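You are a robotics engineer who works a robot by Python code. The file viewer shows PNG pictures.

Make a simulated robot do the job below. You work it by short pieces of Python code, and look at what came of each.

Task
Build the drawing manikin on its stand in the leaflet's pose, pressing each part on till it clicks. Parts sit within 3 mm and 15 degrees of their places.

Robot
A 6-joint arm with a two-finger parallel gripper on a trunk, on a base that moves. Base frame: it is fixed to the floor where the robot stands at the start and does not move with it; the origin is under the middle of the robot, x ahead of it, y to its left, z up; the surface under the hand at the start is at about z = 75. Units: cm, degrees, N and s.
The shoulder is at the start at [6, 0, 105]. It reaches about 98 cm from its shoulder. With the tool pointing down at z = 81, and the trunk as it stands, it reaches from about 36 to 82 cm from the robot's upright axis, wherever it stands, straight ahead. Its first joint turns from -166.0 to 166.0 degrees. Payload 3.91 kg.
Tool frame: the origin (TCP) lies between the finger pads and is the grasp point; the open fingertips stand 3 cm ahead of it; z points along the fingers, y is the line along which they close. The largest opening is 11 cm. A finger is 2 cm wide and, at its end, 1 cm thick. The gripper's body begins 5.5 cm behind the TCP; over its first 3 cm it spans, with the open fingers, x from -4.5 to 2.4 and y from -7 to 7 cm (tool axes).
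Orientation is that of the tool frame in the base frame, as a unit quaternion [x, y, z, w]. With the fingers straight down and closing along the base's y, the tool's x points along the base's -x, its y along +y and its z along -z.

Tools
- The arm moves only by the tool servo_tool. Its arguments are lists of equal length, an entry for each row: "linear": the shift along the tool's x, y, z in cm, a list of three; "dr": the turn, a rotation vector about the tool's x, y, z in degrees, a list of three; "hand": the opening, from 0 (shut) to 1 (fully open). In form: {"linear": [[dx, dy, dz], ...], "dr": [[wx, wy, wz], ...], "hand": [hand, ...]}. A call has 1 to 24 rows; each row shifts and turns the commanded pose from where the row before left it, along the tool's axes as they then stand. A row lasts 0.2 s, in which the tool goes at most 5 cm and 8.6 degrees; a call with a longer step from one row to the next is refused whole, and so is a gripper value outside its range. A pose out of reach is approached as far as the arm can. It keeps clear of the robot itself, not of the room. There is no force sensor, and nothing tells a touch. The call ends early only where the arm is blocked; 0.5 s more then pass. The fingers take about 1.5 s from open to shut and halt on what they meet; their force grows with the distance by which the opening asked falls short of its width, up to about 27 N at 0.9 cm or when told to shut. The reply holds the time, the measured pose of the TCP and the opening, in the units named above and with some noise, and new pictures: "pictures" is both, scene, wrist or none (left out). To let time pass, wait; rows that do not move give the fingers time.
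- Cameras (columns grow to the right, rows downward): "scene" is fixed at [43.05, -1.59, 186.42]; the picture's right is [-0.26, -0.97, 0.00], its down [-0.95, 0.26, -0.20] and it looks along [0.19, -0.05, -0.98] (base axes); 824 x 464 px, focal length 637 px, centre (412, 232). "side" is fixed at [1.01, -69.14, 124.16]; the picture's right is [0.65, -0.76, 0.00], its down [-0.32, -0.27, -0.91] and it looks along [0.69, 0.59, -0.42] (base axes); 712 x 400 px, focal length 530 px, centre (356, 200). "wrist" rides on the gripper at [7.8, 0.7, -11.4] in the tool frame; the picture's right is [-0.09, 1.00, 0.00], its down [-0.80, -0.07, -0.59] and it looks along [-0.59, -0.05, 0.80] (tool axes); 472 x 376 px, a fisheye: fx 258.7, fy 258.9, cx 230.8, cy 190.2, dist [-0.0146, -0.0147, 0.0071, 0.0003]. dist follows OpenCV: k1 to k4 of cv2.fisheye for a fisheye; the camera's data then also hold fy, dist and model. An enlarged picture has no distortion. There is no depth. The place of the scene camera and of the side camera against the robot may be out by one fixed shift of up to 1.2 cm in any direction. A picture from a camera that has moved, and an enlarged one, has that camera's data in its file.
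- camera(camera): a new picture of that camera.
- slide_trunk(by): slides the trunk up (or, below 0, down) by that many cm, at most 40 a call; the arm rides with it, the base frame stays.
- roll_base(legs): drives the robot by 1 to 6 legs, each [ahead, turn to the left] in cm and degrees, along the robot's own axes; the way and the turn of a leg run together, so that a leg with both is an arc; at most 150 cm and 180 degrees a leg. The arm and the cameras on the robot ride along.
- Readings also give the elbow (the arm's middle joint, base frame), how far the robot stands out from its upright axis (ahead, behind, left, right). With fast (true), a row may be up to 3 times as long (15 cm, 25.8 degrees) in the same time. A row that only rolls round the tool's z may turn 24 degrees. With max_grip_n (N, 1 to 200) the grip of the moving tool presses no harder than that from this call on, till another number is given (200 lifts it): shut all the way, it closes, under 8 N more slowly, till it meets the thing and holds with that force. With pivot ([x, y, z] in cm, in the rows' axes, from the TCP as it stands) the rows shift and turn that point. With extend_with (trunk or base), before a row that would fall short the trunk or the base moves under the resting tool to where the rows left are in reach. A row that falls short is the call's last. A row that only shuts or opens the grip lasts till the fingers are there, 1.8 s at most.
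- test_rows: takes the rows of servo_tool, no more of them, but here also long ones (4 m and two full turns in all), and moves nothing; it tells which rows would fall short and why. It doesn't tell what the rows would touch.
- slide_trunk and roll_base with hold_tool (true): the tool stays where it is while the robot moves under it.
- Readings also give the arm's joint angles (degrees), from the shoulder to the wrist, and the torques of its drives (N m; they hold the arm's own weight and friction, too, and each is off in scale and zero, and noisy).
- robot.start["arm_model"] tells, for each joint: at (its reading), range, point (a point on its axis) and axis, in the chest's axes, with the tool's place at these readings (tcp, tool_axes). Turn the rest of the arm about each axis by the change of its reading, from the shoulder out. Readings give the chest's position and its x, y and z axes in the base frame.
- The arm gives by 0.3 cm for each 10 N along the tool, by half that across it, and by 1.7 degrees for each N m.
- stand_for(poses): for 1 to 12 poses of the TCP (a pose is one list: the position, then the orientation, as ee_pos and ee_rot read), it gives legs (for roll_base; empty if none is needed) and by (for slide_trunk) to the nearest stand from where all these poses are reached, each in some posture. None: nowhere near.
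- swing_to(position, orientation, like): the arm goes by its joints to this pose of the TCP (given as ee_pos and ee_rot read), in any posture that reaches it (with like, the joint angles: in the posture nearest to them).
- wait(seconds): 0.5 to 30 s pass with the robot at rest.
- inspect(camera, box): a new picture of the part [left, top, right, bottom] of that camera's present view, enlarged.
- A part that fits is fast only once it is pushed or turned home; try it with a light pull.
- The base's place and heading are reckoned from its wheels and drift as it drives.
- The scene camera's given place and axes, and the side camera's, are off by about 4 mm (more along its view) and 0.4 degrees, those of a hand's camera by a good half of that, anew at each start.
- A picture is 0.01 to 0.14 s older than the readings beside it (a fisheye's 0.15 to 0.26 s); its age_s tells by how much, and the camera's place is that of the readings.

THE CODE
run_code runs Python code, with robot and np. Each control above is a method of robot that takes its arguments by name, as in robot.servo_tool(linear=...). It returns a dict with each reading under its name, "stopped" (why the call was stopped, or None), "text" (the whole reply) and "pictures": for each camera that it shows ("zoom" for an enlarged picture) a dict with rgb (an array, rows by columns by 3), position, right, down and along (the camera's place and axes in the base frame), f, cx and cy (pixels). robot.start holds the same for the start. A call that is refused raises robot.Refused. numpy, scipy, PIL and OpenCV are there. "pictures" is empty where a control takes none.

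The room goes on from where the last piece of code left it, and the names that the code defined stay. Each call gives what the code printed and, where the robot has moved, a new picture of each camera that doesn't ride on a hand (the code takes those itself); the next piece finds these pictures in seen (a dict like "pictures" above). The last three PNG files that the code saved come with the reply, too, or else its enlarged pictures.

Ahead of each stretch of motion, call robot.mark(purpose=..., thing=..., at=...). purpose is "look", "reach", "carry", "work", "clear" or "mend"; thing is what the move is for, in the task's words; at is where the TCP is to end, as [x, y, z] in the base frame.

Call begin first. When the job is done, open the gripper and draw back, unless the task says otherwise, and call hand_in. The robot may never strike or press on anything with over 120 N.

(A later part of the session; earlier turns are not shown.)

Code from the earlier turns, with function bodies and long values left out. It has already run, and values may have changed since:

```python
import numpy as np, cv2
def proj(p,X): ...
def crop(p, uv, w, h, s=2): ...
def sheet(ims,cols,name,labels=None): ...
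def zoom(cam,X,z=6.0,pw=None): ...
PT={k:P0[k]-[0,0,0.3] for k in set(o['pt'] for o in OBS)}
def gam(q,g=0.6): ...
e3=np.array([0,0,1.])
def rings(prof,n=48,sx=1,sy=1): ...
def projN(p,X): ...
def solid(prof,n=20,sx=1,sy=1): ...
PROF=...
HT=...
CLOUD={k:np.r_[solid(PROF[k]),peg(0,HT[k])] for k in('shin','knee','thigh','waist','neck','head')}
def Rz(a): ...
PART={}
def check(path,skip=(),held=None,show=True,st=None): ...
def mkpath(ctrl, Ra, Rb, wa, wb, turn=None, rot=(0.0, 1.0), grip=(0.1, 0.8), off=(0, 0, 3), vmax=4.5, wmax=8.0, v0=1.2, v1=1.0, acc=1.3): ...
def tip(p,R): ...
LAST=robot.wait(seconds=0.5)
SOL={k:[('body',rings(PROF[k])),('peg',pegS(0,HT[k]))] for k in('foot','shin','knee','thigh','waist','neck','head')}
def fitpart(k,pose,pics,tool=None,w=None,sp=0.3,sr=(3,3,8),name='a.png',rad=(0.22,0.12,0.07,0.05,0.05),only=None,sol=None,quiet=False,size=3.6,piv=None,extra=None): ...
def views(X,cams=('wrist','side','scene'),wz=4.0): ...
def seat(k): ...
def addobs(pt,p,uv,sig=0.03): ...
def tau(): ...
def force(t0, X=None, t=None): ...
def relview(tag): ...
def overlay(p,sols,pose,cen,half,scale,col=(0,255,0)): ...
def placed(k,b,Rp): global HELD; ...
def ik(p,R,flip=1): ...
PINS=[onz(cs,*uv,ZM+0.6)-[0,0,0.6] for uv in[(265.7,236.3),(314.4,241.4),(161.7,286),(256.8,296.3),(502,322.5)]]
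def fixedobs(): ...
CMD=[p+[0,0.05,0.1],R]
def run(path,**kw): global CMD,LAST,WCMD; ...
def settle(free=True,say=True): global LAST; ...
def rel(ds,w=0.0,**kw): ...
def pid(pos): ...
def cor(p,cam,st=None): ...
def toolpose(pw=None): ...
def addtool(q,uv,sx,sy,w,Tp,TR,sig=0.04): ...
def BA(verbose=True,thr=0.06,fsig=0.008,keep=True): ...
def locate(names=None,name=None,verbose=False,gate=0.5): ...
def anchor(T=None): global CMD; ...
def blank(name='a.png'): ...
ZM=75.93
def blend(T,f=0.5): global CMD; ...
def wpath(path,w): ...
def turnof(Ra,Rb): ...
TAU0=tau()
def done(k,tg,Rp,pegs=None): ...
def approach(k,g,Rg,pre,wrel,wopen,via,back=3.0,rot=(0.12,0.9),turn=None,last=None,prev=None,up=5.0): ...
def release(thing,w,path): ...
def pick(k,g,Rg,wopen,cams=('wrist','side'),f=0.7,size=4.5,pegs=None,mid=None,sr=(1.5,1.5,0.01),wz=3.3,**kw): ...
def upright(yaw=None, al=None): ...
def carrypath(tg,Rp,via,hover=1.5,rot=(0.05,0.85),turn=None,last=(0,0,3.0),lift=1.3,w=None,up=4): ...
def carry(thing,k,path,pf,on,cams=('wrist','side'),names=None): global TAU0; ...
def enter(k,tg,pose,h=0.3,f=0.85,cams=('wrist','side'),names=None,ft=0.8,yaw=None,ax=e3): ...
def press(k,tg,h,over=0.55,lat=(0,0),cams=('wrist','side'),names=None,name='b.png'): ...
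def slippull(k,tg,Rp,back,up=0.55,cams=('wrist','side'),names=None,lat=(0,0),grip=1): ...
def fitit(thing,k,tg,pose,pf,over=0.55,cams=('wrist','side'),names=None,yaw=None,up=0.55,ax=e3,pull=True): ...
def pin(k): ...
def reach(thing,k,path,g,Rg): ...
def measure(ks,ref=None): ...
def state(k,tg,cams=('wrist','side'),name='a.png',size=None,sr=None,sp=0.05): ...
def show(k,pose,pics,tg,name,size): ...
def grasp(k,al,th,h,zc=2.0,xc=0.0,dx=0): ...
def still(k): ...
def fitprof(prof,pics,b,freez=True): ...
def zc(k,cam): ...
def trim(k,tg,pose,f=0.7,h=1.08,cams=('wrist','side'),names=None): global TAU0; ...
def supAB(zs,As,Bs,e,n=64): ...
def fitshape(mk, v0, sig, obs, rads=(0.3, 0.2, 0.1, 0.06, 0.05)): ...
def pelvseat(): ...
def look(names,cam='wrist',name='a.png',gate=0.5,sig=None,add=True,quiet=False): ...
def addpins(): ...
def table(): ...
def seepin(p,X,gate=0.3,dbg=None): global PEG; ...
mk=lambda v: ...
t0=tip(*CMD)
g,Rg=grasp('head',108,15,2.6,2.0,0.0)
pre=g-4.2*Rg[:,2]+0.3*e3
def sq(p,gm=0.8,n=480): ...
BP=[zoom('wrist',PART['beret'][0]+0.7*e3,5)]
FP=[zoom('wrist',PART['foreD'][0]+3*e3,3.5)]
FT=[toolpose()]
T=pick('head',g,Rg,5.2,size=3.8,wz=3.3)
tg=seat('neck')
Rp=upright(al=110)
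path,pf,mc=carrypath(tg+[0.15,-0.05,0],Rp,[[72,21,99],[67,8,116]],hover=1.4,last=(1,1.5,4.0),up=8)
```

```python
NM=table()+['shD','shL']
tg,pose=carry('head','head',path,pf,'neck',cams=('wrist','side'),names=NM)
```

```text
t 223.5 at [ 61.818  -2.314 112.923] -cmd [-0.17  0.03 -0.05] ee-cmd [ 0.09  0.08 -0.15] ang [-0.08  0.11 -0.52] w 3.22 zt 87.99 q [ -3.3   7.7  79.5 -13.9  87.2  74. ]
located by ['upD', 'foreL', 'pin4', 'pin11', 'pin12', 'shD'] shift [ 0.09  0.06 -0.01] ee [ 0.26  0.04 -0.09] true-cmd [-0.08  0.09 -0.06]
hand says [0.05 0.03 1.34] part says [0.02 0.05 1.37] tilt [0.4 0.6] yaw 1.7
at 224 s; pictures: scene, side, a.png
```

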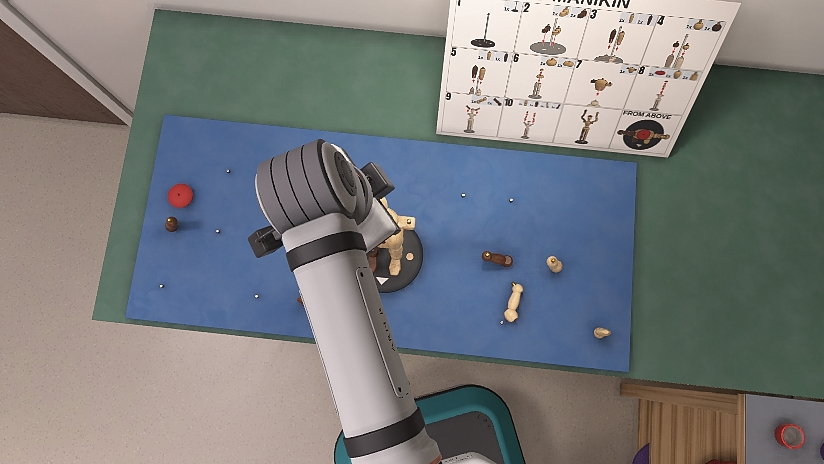

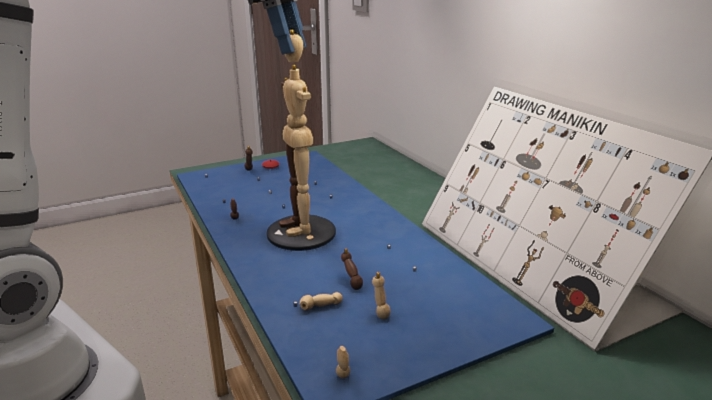

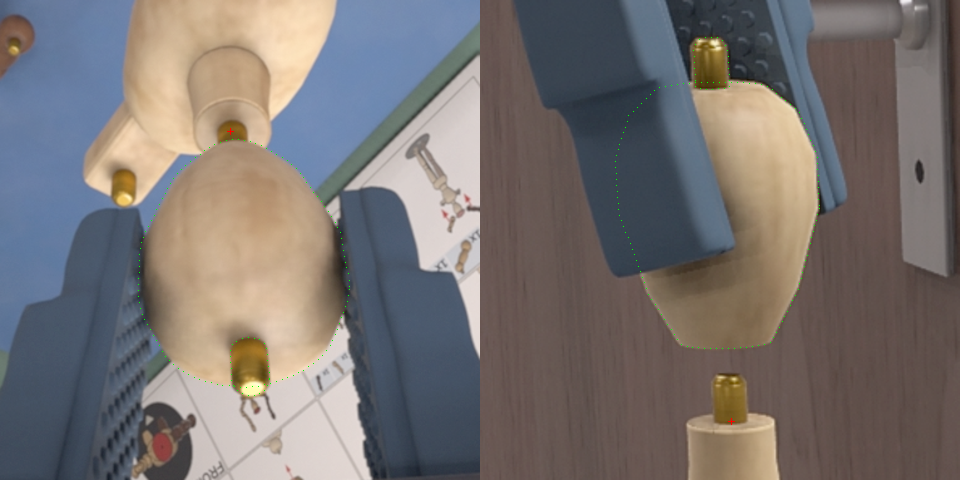

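```python
blend(toolpose(),0.75)
pose=fitit('head','head',tg,pose,pf,over=0.62,cams=('wrist','side'),names=table())
```

```text
in hand [ 0.736 -0.063  4.474]
t 224.9 at [ 61.6    -2.222 111.853] -cmd [-0.29  0.13 -0.01] ee-cmd [-0.11  0.07  0.04] ang [-0.08  0.19  0.44] w 3.22 zt 87.99 q [ -2.9   7.3  81.7 -13.3  85.2  73.6]
located by ['upD', 'foreL', 'pin4', 'pin11', 'pin12'] shift [ 0.24 -0.04  0.02] ee [ 0.18 -0.06  0.06] true-cmd [-0.05  0.09  0.01]
F [ 0.4  0.1 -0.3]
hand says [-0.04  0.07  0.32] part says [0.   0.01 0.26] tilt [0.  0.1] yaw 2.3
t 226.2 at [ 61.715  -2.416 111.64 ] -cmd [-0.18 -0.06  0.65] ee-cmd [0.01 0.05 0.67] ang [ 0.08 -0.08  0.45] w 3.22 zt 88.0 q [ -2.8   7.2  82.3 -13.3  84.5  73.6]
located by ['upD', 'foreL', 'pin4', 'pin11', 'pin12'] shift [ 0.12  0.07 -0.  ] ee [0.19 0.12 0.02] true-cmd [-0.05  0.01  0.65]
pressed F [-0.6  2.1  8. ]
hand says [-0.02  0.01  0.09] part says [ 0.01 -0.04  0.02] tilt [-0.1 -0.2] yaw 2.3
t 228.7 at [ 61.895  -2.373 112.343] -cmd [ 0.   -0.02  0.28] ee-cmd [0.15 0.07 0.15] ang [-0.03  0.06  0.47] w 3.33 zt 87.99 q [ -2.8   7.4  80.9 -13.2  85.8  73.3]
located by ['upD', 'foreL', 'pin4', 'pin11', 'pin12'] shift [-0.01  0.08 -0.09] ee [ 0.15  0.09 -0.13] true-cmd [-0.    0.06  0.19]
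pull F [-0.3  0.1 -1.3] hand says [0.02 0.05 0.7 ]
part says [ 0.06  0.04 -0.02] tilt [0.  0.2] yaw 2.3
at 229 s; pictures: scene, side, b.png, a.png
```

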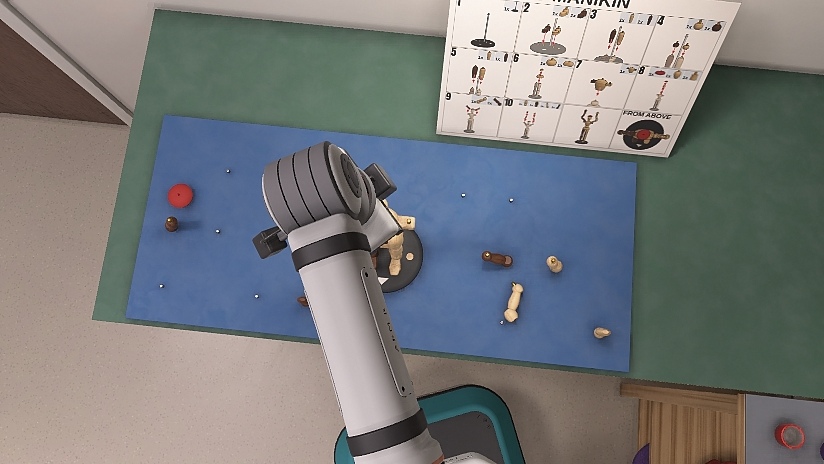

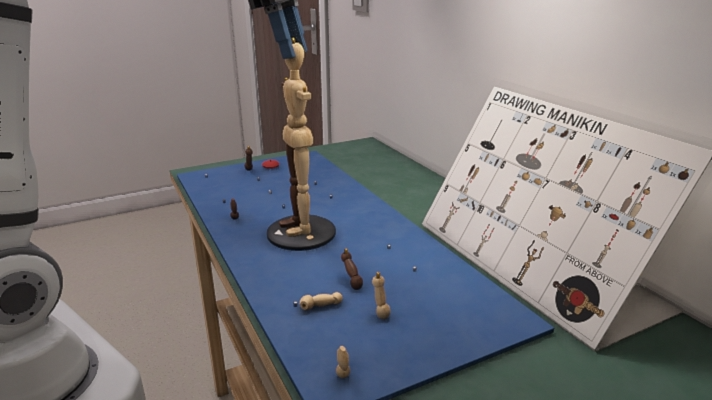

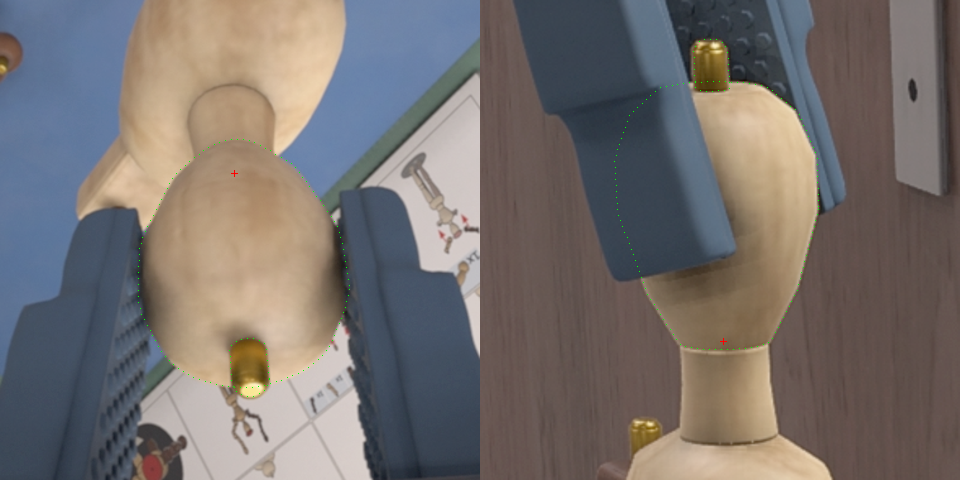

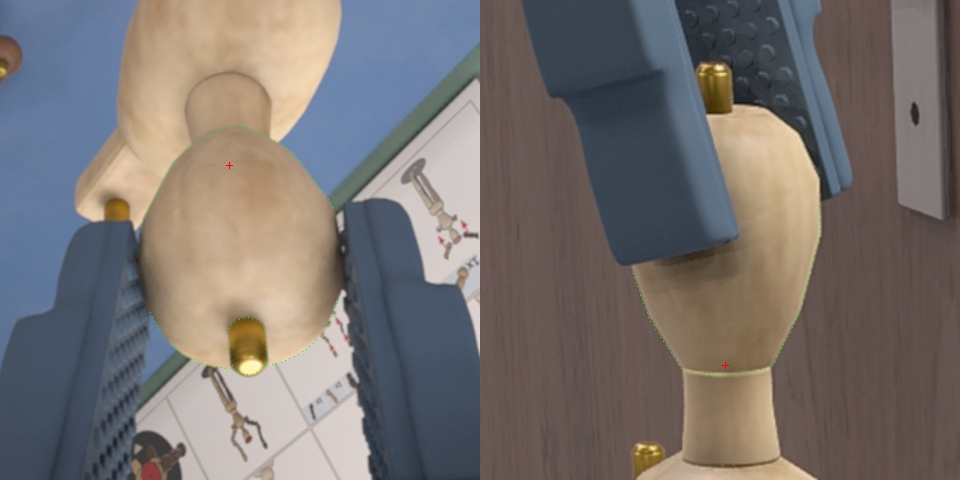

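```python
done('head',tg+[0.01,0,0],Rz(0))
b=PART['beret'][0]
BP=BP[:1]+[zoom('scene',b+0.7*e3,6),zoom('side',b+0.7*e3,6)]
sheet([overlay(p,SOL['beret'],PART['beret'],b+0.7*e3,3.0,600) for p in BP],3,'a.png')
```

```text
at 229 s; pictures: a.png
```

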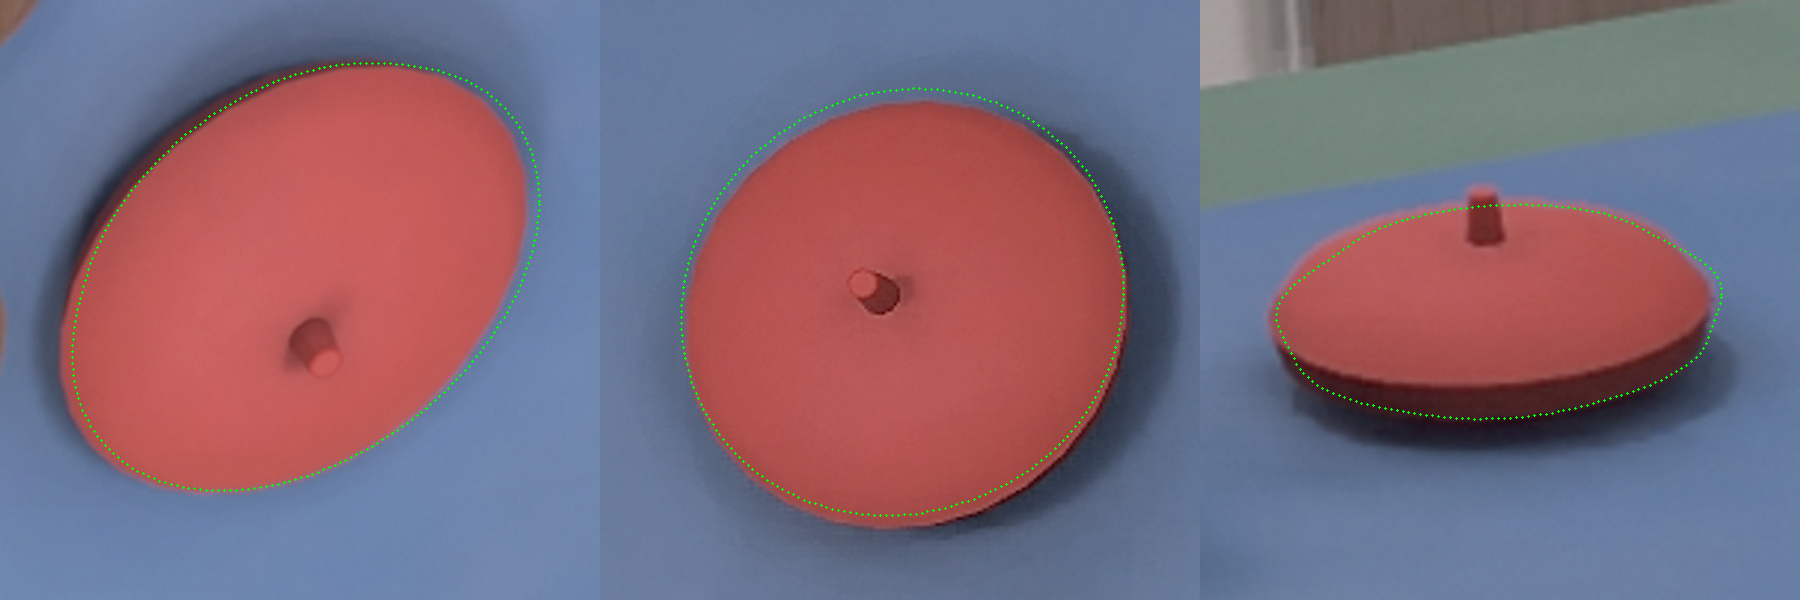

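```python
from scipy.optimize import least_squares
def redcont(p):
    im=cv2.GaussianBlur(p['rgb'].astype(np.float32),(0,0),0.8);f=(im[...,0]-im[...,2])/(im[...,0]+im[...,2]+10)
    m=(f>0.10).astype(np.uint8)&((im[...,0]-im[...,1])/(im[...,0]+im[...,1]+10)>0.14)
    cs_,_=cv2.findContours(m,cv2.RETR_EXTERNAL,cv2.CHAIN_APPROX_NONE);uv=proj(p,b+0.7*e3)
    c=[c for c in cs_ if cv2.pointPolygonTest(c,(float(uv[0]),float(uv[1])),False)>0][0];return c[::3,0].astype(float)
CT=[redcont(p) for p in BP]
def bprof(v): return [(0,v[2]),(v[3],v[4]),(v[5],v[6]),(v[7],v[8]),(v[9],0.2)]
v0=np.array([b[0],b[1],2.0,0.4,2.2,0.8,1.95,1.15,1.3,1.35])
def res(v):
    X=rings(bprof(v),64)+[v[0],v[1],ZM];out=[]
    for p,c in zip(BP,CT):
        h=cv2.convexHull(projN(p,X).astype(np.float32));s=p['f']/((b-p['position'])@p['along'])
        out+= [(cv2.pointPolygonTest(h,(float(a),float(bb)),True)-0.5)/s for a,bb in c]
    return np.r_[out,(v-v0)*0.1]
r=least_squares(res,v0,loss='cauchy',f_scale=0.03,diff_step=None,x_scale=0.1,jac=lambda v:np.stack([(res(v+0.01*e)-res(v-0.01*e))/0.02 for e in np.eye(len(v))],1));print(r.x.round(2),np.median(np.abs(r.fun)))
bs=[('body',rings(bprof(r.x),48))];bb_=np.array([r.x[0],r.x[1],ZM])
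sheet([overlay(p,bs+[('st',rings([(r.x[9],0.19),(r.x[9]+0.5,0.14)],24))],(bb_,np.eye(3)),b+0.7*e3,3.0,600) for p in BP],3,'a.png')
```

```text
[81.69 29.46  1.93  0.68  2.21  1.09  1.9   1.34  1.29  1.35] 0.009898018520780958
at 229 s; pictures: a.png
```

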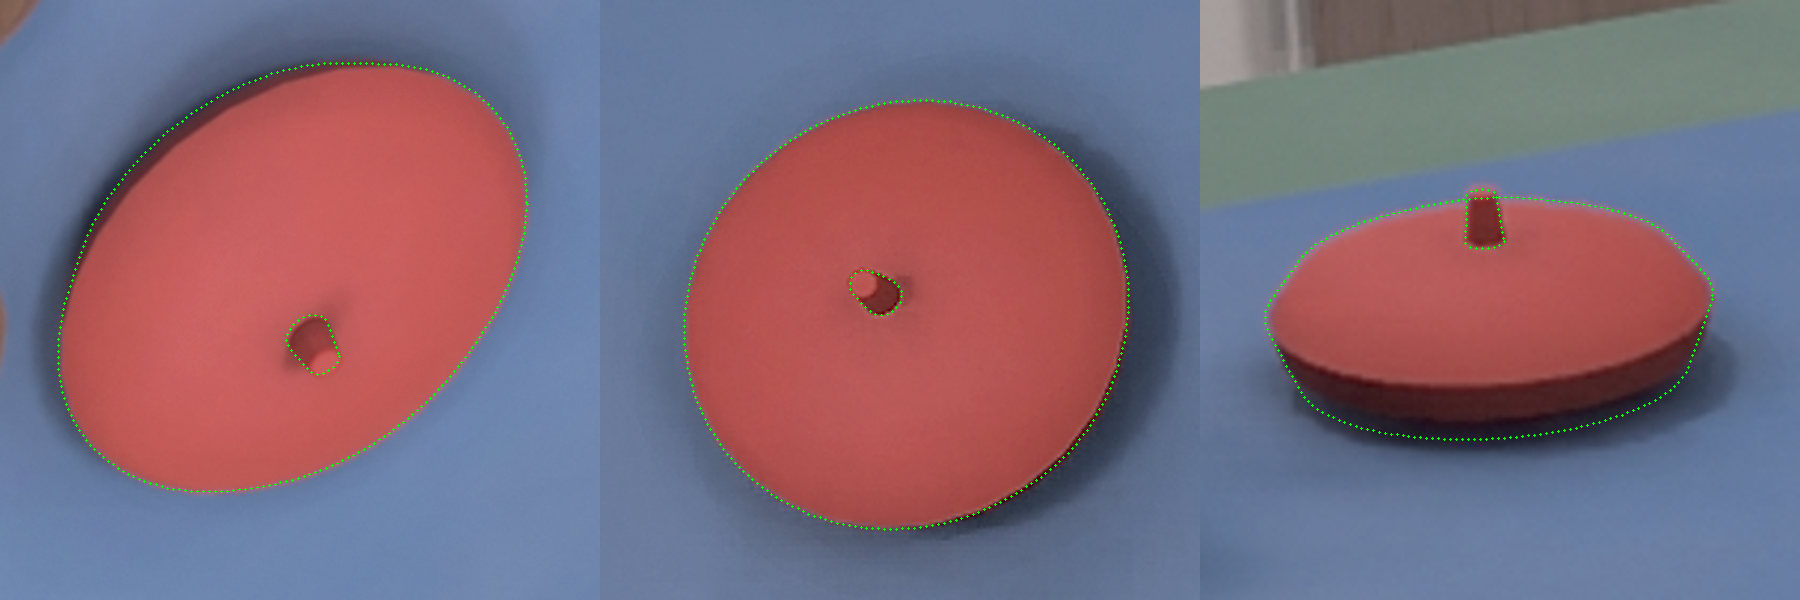

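```python
PROF['beret']=[(0,1.4),(0.3,2.05),(0.68,2.21),(1.09,1.9),(1.34,1.29),(1.39,0.2)]
SOL['beret']=[('body',rings(PROF['beret'],48)),('peg',rings([(1.39,0.19),(1.9,0.14)],24))]
CLOUD['beret']=np.r_[solid(PROF['beret'],40),rings([(1.39,0.19),(1.9,0.14)],8)];HT['beret']=1.4
PART['beret']=(bb_,np.eye(3))
PART['beret']=fitpart('beret',PART['beret'],BP[1:],None,sp=0.1,sr=(0.3,0.3,0.01),size=3)
g,Rg=grasp('beret',140,8,0.68,2.64,0.0);pre=g-3.2*Rg[:,2]+0.2*e3
t0=tip(*CMD);print(t0,g,pre)
path=approach('beret',g,Rg,pre,5.0,6.2,[t0+[2,5,5.5],[76,21,106]],back=4.0,prev='head',up=9)
print(np.array([tip(a,b) for a,b,c in path]).round(1))
```

```text
beret fit base [81.704 29.471 75.894] shift [ 0.016  0.012 -0.036] turn [-0.   0.1 -0. ] tilt [0.1 0. ] yaw -0.0 sd [0.01 0.01 0.01] [0.3 0.3 0. ] med|e| 0.008
[ 62.23   -3.03  109.155] [81.743 29.439 76.218] [81.402 29.725 79.587]
clear: {'tip': (2.39, 'foreD', 15), 'finger': (2.34, 'foreD', 15)} rows 15
  q min [-26   7  41 -14  74  67] max [-3 56 81 -7 96 80] end [-26  56  46  -8  74  68] max step [4 5 6 1 4 3]
  from head {'tip': 0.75, 'finger': 1.43}
clear: {'tip': (0.15, 'mat', 2), 'finger': (2.03, 'beret', 2), 'body': (2.04, 'foreD', 2), 'body2': (4.55, 'foreD', 2)} rows 2
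  q min [-26  56  46  -8  71  68] max [-26  58  48  -8  74  68] end [-26  58  48  -8  71  68] max step [0 1 1 0 2 0]
[[ 62.2  -3.  109.2]
 [ 62.1  -2.4 111. ]
 [ 63.   -0.3 113. ]
 [ 65.1   3.4 113. ]
 [ 67.4   7.1 111.9]
 [ 69.6  10.7 110.3]
 [ 71.7  14.1 108.2]
 [ 73.7  17.3 105.7]
 [ 75.5  20.2 102.9]
 [ 77.2  22.9  99.5]
 [ 78.6  25.2  96. ]
 [ 79.8  27.1  92.1]
 [ 80.7  28.5  87.9]
 [ 81.2  29.4  83.9]
 [ 81.4  29.7  81.1]
 [ 81.4  29.7  79.6]]
at 229 s; pictures: a.png
```

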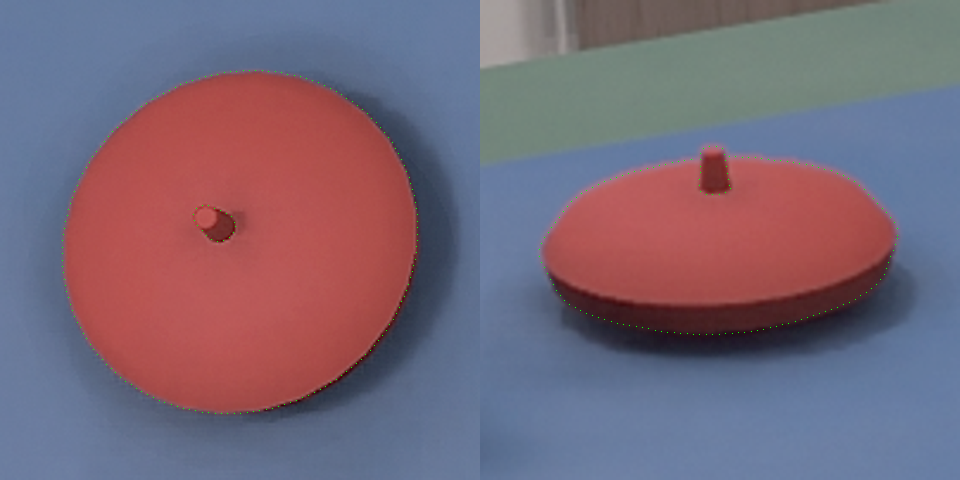

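```python
release('head',5.0,path)
T=reach('beret','beret',path,g,Rg)
print(addpins())
measure(['head','shD','shL'])
pb=fitpart('beret',PART['beret'],views(PART['beret'][0]+0.7*e3,('wrist','side'),3.3),T,sp=0.1,sr=(0.3,0.3,0.01),size=3.6)
FP.append(zoom('wrist',PART['foreD'][0]+3*e3,2.5));FT.append(toolpose())
```

```text
t 233.2 at [80.979 29.849 82.479] -cmd [-0.1  -0.14 -0.08] ee-cmd [ 0.04 -0.12 -0.25] ang [-0.24 -0.16  0.4 ] w 6.14 zt 88.13 q [-26.1  56.2  46.4  -7.8  74.2  67.7]
located by ['foreD', 'pin0', 'pin1'] shift [ 0.06 -0.01 -0.04] ee [ 0.14  0.02 -0.17] true-cmd [-0.04 -0.15 -0.12]
['pin7', 'pin9', 'pin10', 'pin13']
head views 2 from stand [-0.01 -0.15 33.92]
shD views 10 from stand [ 4.19 -0.16 26.78]
shL views 6 from stand [-4.2  -0.16 26.82]
beret fit base [81.692 29.411 75.907] shift [-0.012 -0.06   0.012] turn [0.  0.1 0. ] tilt [ 0.2 -0. ] yaw 0.0 sd [0.01 0.01 0.01] [0.2 0.2 0. ] med|e| 0.007
at 233 s; pictures: scene, side, a.png
```

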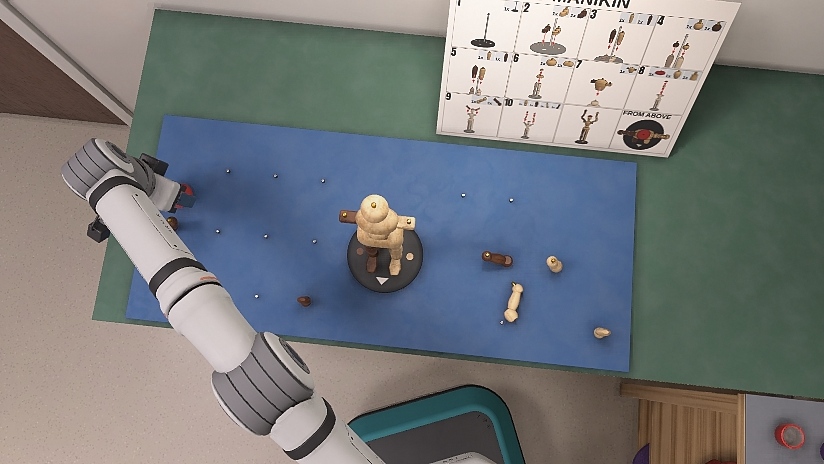

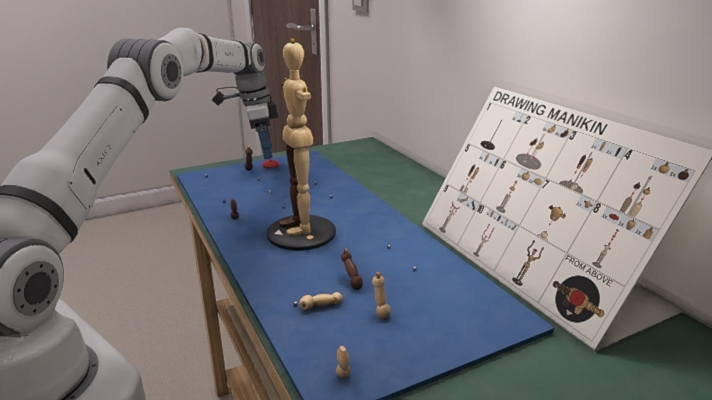

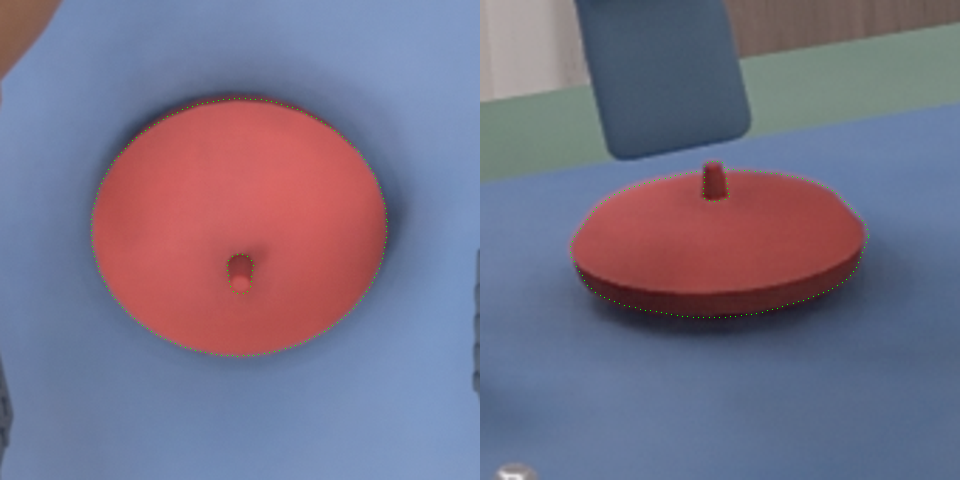

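```python
PART['beret']=(np.array([pb[0][0],pb[0][1]+0.01,ZM-0.02]),np.eye(3));bpin=pin('beret')
g,Rg=grasp('beret',140,8,0.68,2.66,0.0)
T=pick('beret',g,Rg,6.2,size=3.6,wz=3.0,pegs=[],sr=(1,1,0.01))
PINS.append(bpin)
print('tip',tip(*T),LAST['gripper_width'])
CMD[0]=CMD[0]+0.4*(T[0]-CMD[0])
tg=seat('head');Rp=upright(al=138)
path,pf,mc=carrypath(tg+[0.12,-0.04,0],Rp,[[78,24,101],[68,8,120]],hover=1.4,last=(1,1.5,4.0),up=10)
print(np.array([tip(a,b) for a,b,c in path]).round(1),mc)
```

```text
t 235.7 at [81.239 29.707 79.414] -cmd [-0.17  0.05  0.19] ee-cmd [0.11 0.15 0.2 ] ang [ 0.2  -0.21 -0.02] w 4.25 zt 88.13 q [-25.8  57.6  48.5  -7.7  70.4  68.3]
located by ['foreD', 'pin0'] shift [ 0.11  0.05 -0.04] ee [0.28 0.1  0.01] true-cmd [-0.06  0.1   0.15]
beret fit base [81.698 29.515 75.899] shift [ 0.006  0.094 -0.011] turn [ 0.6 -0.2  0. ] tilt [-0.2 -0.6] yaw -0.0 sd [0.01 0.01 0.01] [0.5 0.5 0. ] med|e| 0.008
in hand [0.066 0.023 3.505]
tip [81.678 29.499 76.407] 4.25
clear: {'tip': (1.55, 'mat', 0), 'finger': (2.47, 'foreD', 0), 'body': (3.24, 'foreD', 0), 'held': (1.17, 'mat', 0)} rows 16
  q min [-26   9  39  -8  72  41] max [  1  57  73  -6 105  68] end [ 1  9 73 -6 93 41] max step [4 5 8 0 4 4]
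clear: {'tip': (1.32, 'head', 0), 'finger': (2.89, 'head', 0)} rows 1
  q min [ 1  8 76 -6 90 41] max [ 1  8 76 -6 90 41] end [ 1  8 76 -6 90 41] max step [0 0 0 0 0 0]
  lean [138.    8.2]
[[ 81.7  29.4  76.3]
 [ 81.7  29.4  77.6]
 [ 81.7  29.4  80.1]
 [ 81.4  29.   83.8]
 [ 80.9  28.3  88. ]
 [ 80.1  27.   92.1]
 [ 79.   25.4  96. ]
 [ 77.7  23.4  99.7]
 [ 76.3  21.2 103.2]
 [ 74.8  18.8 106.5]
 [ 73.1  16.1 109.7]
 [ 71.4  13.4 112.5]
 [ 69.6  10.3 115. ]
 [ 67.6   6.8 116.8]
 [ 65.5   3.1 117.3]
 [ 63.6  -0.3 116.3]
 [ 62.6  -2.1 114.4]
 [ 62.2  -2.8 113.2]] 1.1670210693575882
at 236 s; pictures: scene, side, a.png
```

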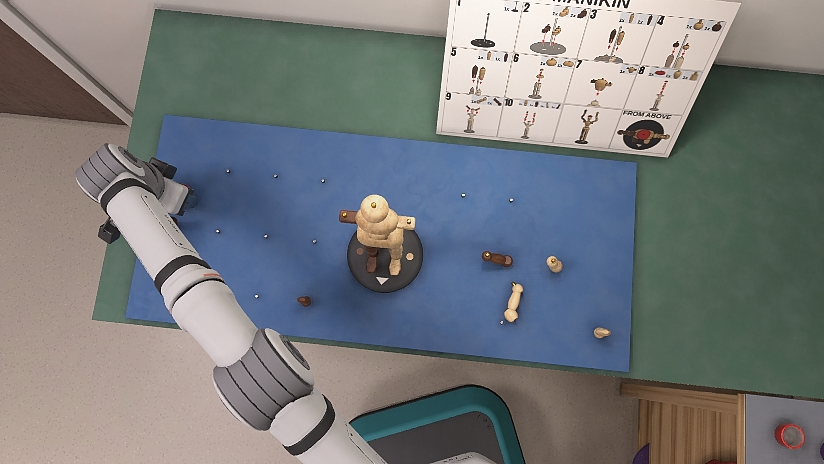

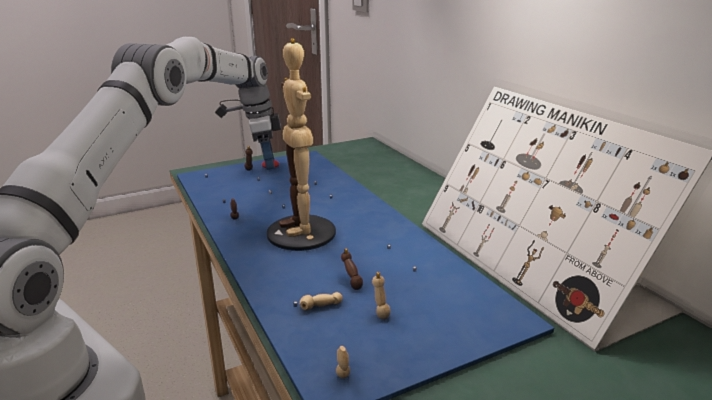

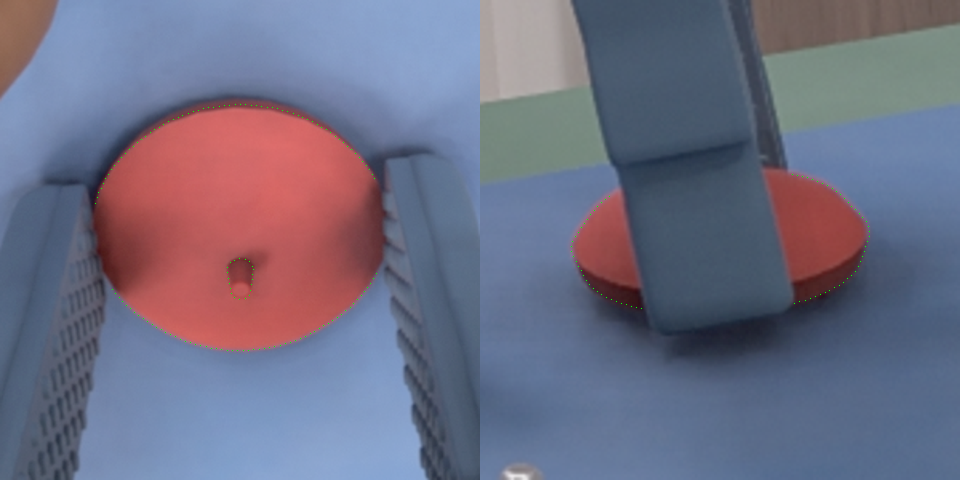

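```python
NM=table()+['shD','shL']
tg,pose=carry('beret','beret',path,pf,'head',cams=('wrist','side'),names=NM)
pose=state('beret',tg,('wrist','side'),size=3.6)
```

```text
t 240.1 at [ 61.629  -2.619 116.128] -cmd [-0.23 -0.17  0.  ] ee-cmd [-0.02  0.02 -0.06] ang [ 0.31  0.08 -0.04] w 4.25 zt 88.13 q [ 0.6  8.8 72.4 -5.4 92.8 40.9]
  res 461 pin9 wrist [ 0.02  -0.059]
located by ['upD', 'foreL', 'pin0', 'pin1', 'pin4', 'pin5', 'pin8', 'pin9', 'pin11', 'pin12', 'shD', 'shL'] shift [0.15 0.12 0.04] ee [ 0.21  0.19 -0.06] true-cmd [-0.07 -0.04  0.05]
hand says [ 0.04 -0.07  1.44] part says [ 0.03 -0.04  1.44] tilt [-0.9  0.3] yaw -2.0
hand says [ 0.04 -0.07  1.44] part says [ 0.03 -0.04  1.44] tilt [-0.9  0.3] yaw -2.0
at 240 s; pictures: scene, side, a.png
```

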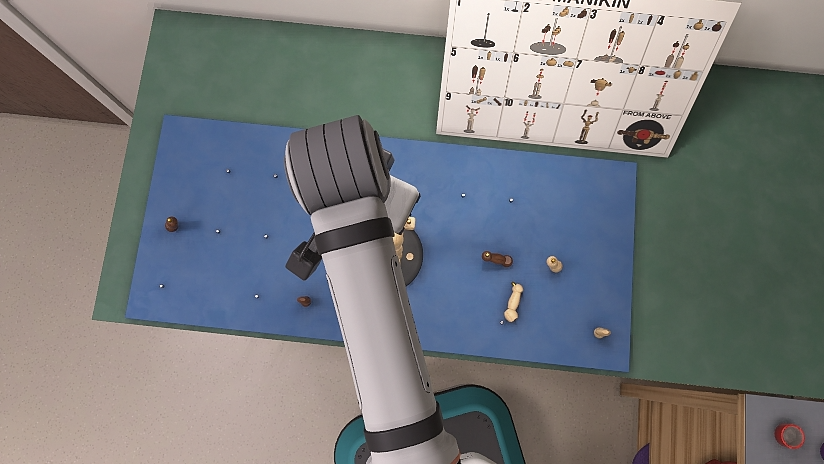

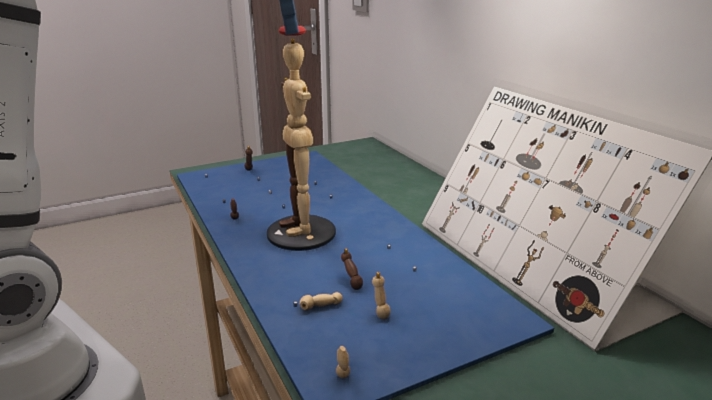

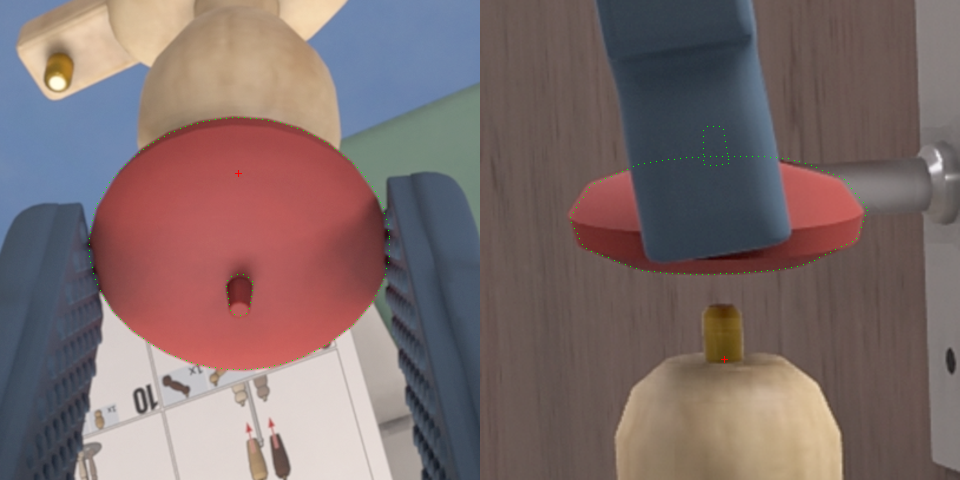

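```python
blend(toolpose(),0.75)
pose=enter('beret',tg,pose,names=NM);F=force(TAU0);h=pose[0][2]-tg[2]
if h<0.55 and F[2]<4.5 and np.hypot(*(pose[0]-tg)[:2])<0.16:
    robot.mark(purpose='work',thing='beret',at=pf.round(2).tolist())
    pose,F=press('beret',tg,h,0.28,(0,0),('wrist','side'),table())
```

```text
in hand [0.092 0.039 3.504]
t 241.6 at [ 61.73   -2.509 114.948] -cmd [-0.09 -0.04 -0.08] ee-cmd [ 0.14  0.06 -0.23] ang [-0.16 -0.26  0.  ] w 4.25 zt 88.13 q [ 0.7  8.6 74.5 -5.2 91.4 41. ]
located by ['upD', 'foreL', 'pin0', 'pin1', 'pin4', 'pin5', 'pin8', 'pin9', 'pin11', 'pin12', 'shD', 'shL'] shift [ 0.09  0.09 -0.01] ee [ 0.23  0.1  -0.16] true-cmd [ 0.    0.05 -0.08]
F [ 0.2  0.  -0.4]
hand says [0.04 0.04 0.21] part says [0.04 0.04 0.2 ] tilt [-0.4  0.3] yaw -2.0
t 242.7 at [ 61.681  -2.546 114.778] -cmd [-0.14 -0.08  0.24] ee-cmd [-0.07  0.08  0.01] ang [-0.29 -0.4   0.05] w 4.25 zt 88.14 q [ 0.5  8.3 75.2 -5.4 90.8 41.2]
located by ['upD', 'foreL', 'pin0', 'pin1', 'pin4', 'pin5', 'pin8', 'pin9', 'pin11', 'pin12'] shift [ 0.03  0.2  -0.06] ee [ 0.07  0.16 -0.23] true-cmd [-0.11  0.12  0.17]
pressed F [ 0.9 -1.   3.3]
hand says [-0.06  0.1  -0.02] part says [-0.06  0.1  -0.02] tilt [-1.1  0.9] yaw -1.9
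at 243 s; pictures: scene, side, a.png, b.png
```

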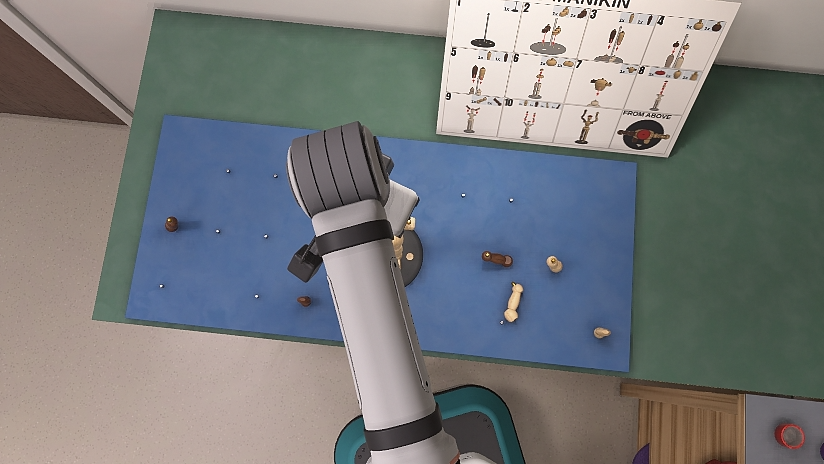

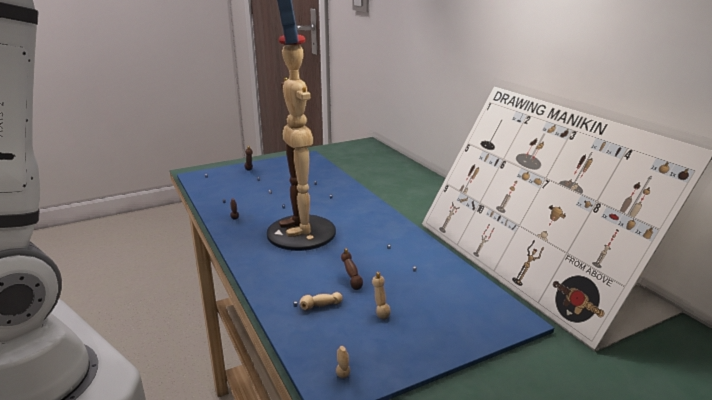

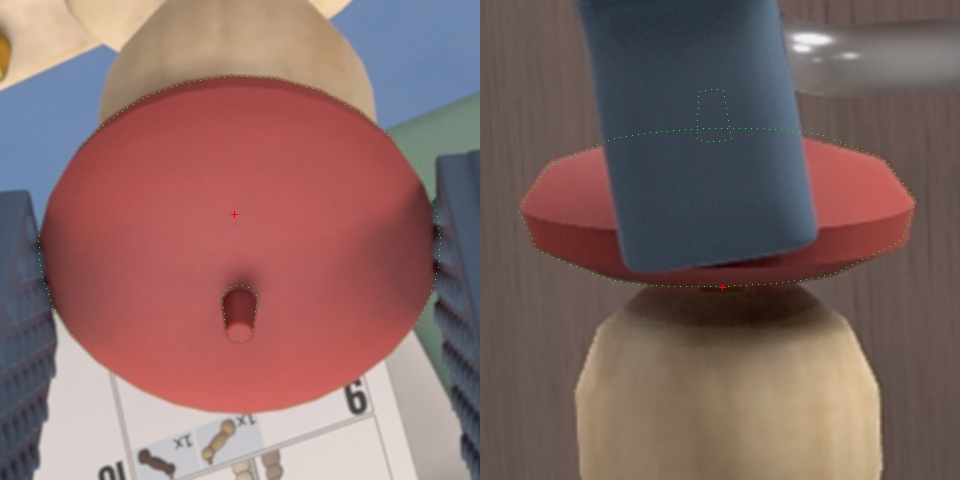

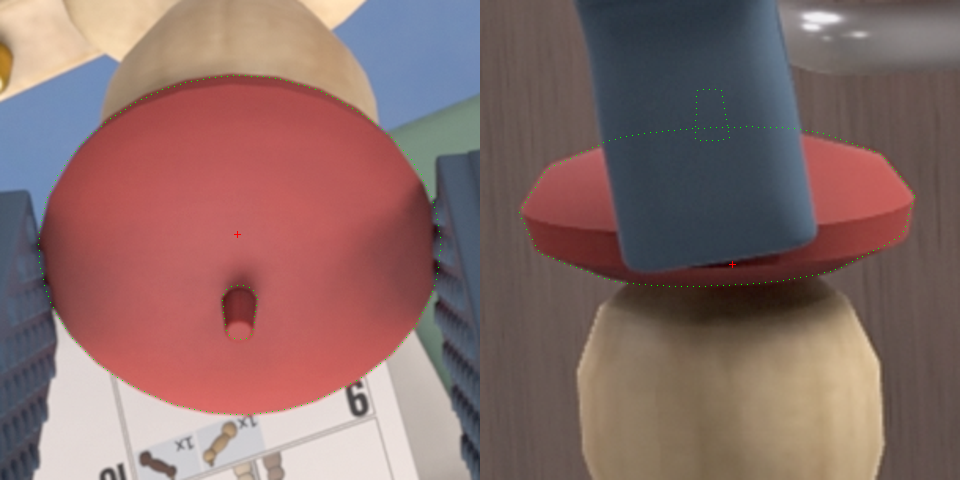

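```python
pose=slippull('beret',tg,pose[1],0.17,0.45,('wrist','side'),table(),lat=(0.02,-0.04))
```

```text
t 245.9 at [ 61.765  -2.361 115.398] -cmd [-0.07  0.15  0.24] ee-cmd [0.07 0.17 0.16] ang [-0.19 -0.04  0.12] w 3.44 zt 88.13 q [ 0.5  8.9 73.4 -5.4 92.4 41. ]
located by ['upD', 'foreL', 'pin0', 'pin1', 'pin4', 'pin5', 'pin8', 'pin9', 'pin11', 'pin12'] shift [ 0.02 -0.05  0.03] ee [ 0.15  0.02 -0.08] true-cmd [-0.05  0.1   0.26]
pull F [0.3 0.6 2.8] hand says [-0.    0.05  0.69]
part says [ 0.02 -0.07 -0.02] tilt [-0.9  0.4] yaw -1.9
at 250 s; pictures: scene, side, a.png
```

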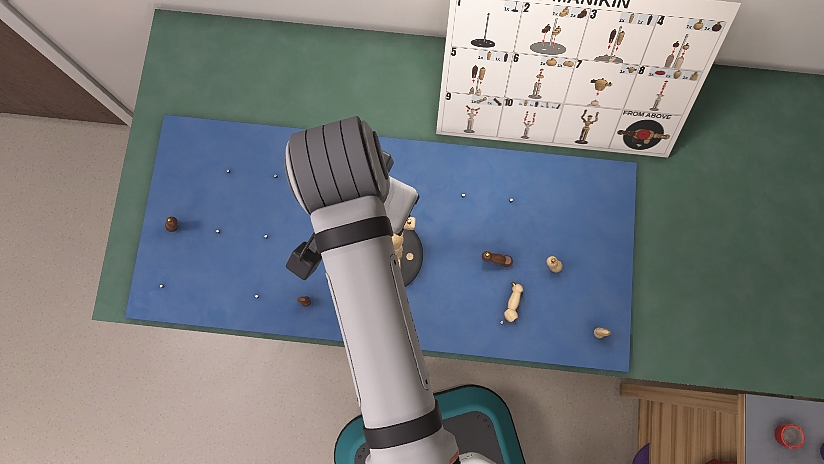

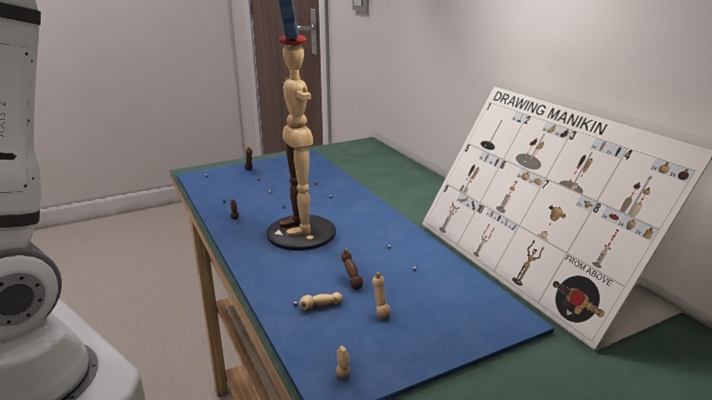

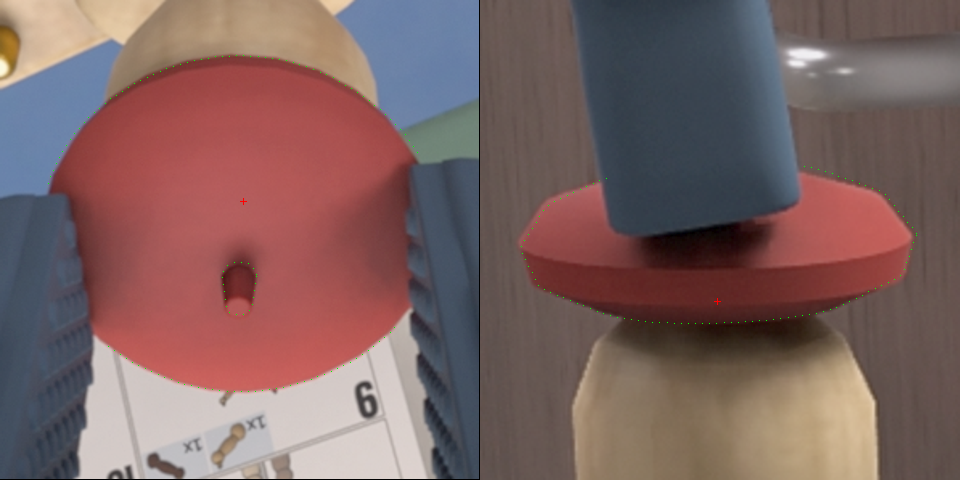

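```python
robot.mark(purpose='work',thing='beret',at=(CMD[0]-0.45*e3).round(2).tolist())
rel([[0,-0.02,-0.23],[0,-0.02,-0.22]]);T=settle(False);T=locate(table());print('F',force(TAU0).round(1))
pose=fitpart('beret',(tg,Rz(0)),views(tg+0.5*e3,('wrist','side'),3.3),T,size=3.2,extra=[tg],sp=0.2,sr=(1.5,1.5,0.01));print(pose[0]-tg)
```

```text
t 251.7 at [ 61.677  -2.51  115.314] -cmd [-0.16  0.04  0.6 ] ee-cmd [-0.11  0.14  0.55] ang [-0.27 -0.19 -0.01] w 3.53 zt 88.05 q [ 0.5  8.7 73.9 -5.5 92.  41. ]
located by ['upD', 'foreL', 'pin0', 'pin1', 'pin4', 'pin5', 'pin8', 'pin9', 'pin11', 'pin12'] shift [-0.01  0.02  0.03] ee [ 0.05  0.1  -0.05] true-cmd [-0.17  0.06  0.64]
F [-0.2  0.8  8.9]
beret fit base [ 61.958  -2.86  111.219] shift [-0.109 -0.162 -0.028] turn [ 0.2 -1.4  0. ] tilt [-1.4 -0.2] yaw -0.0 sd [0.01 0.01 0.01] [0.6 0.5 0. ] med|e| 0.011
[-0.109 -0.162 -0.028]
at 256 s; pictures: scene, side, a.png
```

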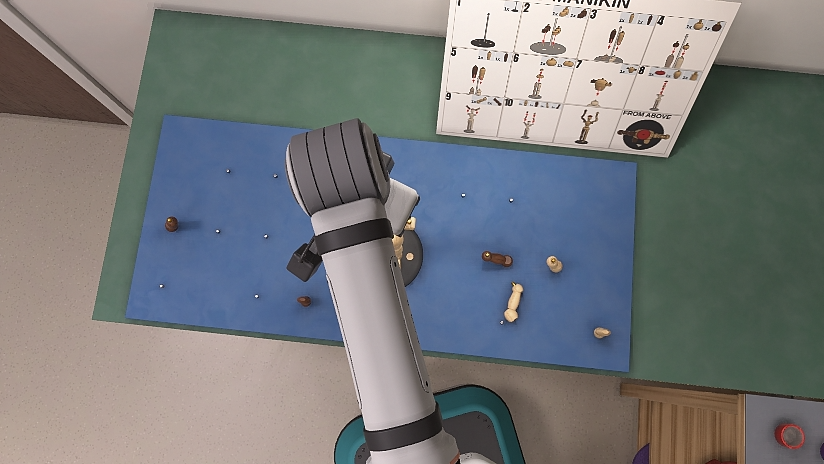

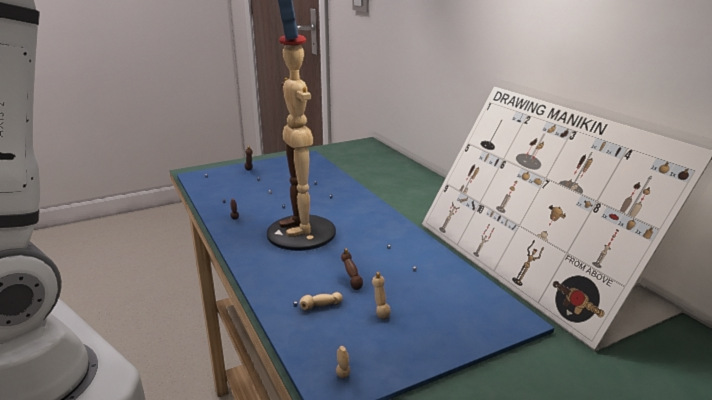

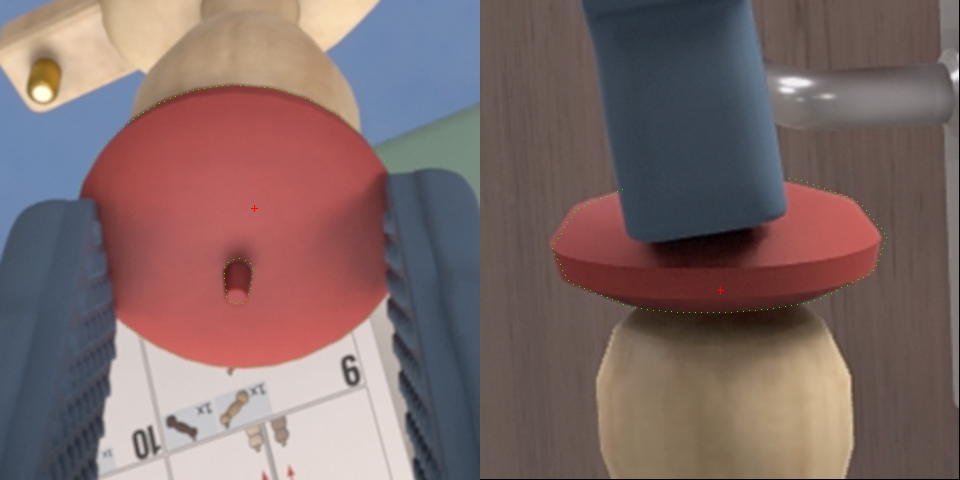

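```python
done('beret',tg,Rz(0),pegs={})
print({n:(X.min(0).round(2),X.max(0).round(2)) for n,X in SOL['up']})
UP={}
for k in('upD','upL'):
    c=PART[k][0]+PART[k][1]@[1.9,0,2.4];UP[k]=[zoom('scene',c,6),zoom('side',c,6)]
ims=[overlay(p,SOL['up'],PART[k],PART[k][0]+PART[k][1]@[1.9,0,2.4],4.6,640) for k in('upD','upL') for p in UP[k]]
sheet(ims,2,'a.png');print(PART['upL'][1].round(2))
```

```text
{'ball': (array([-1.04, -1.04,  0.  ]), array([1.04, 1.04, 2.  ])), 'tball': (array([ 2.93, -0.9 ,  3.  ]), array([4.73, 0.9 , 4.5 ])), '~shaft': (array([ 0.29, -0.88,  0.96]), array([3.7 , 0.88, 3.9 ])), 'peg': (array([ 3.54, -0.28,  4.5 ]), array([4.12, 0.28, 5.28]))}
[[ 0.47  0.    0.88]
 [-0.88  0.    0.47]
 [ 0.   -1.    0.  ]]
at 259 s; pictures: a.png
```

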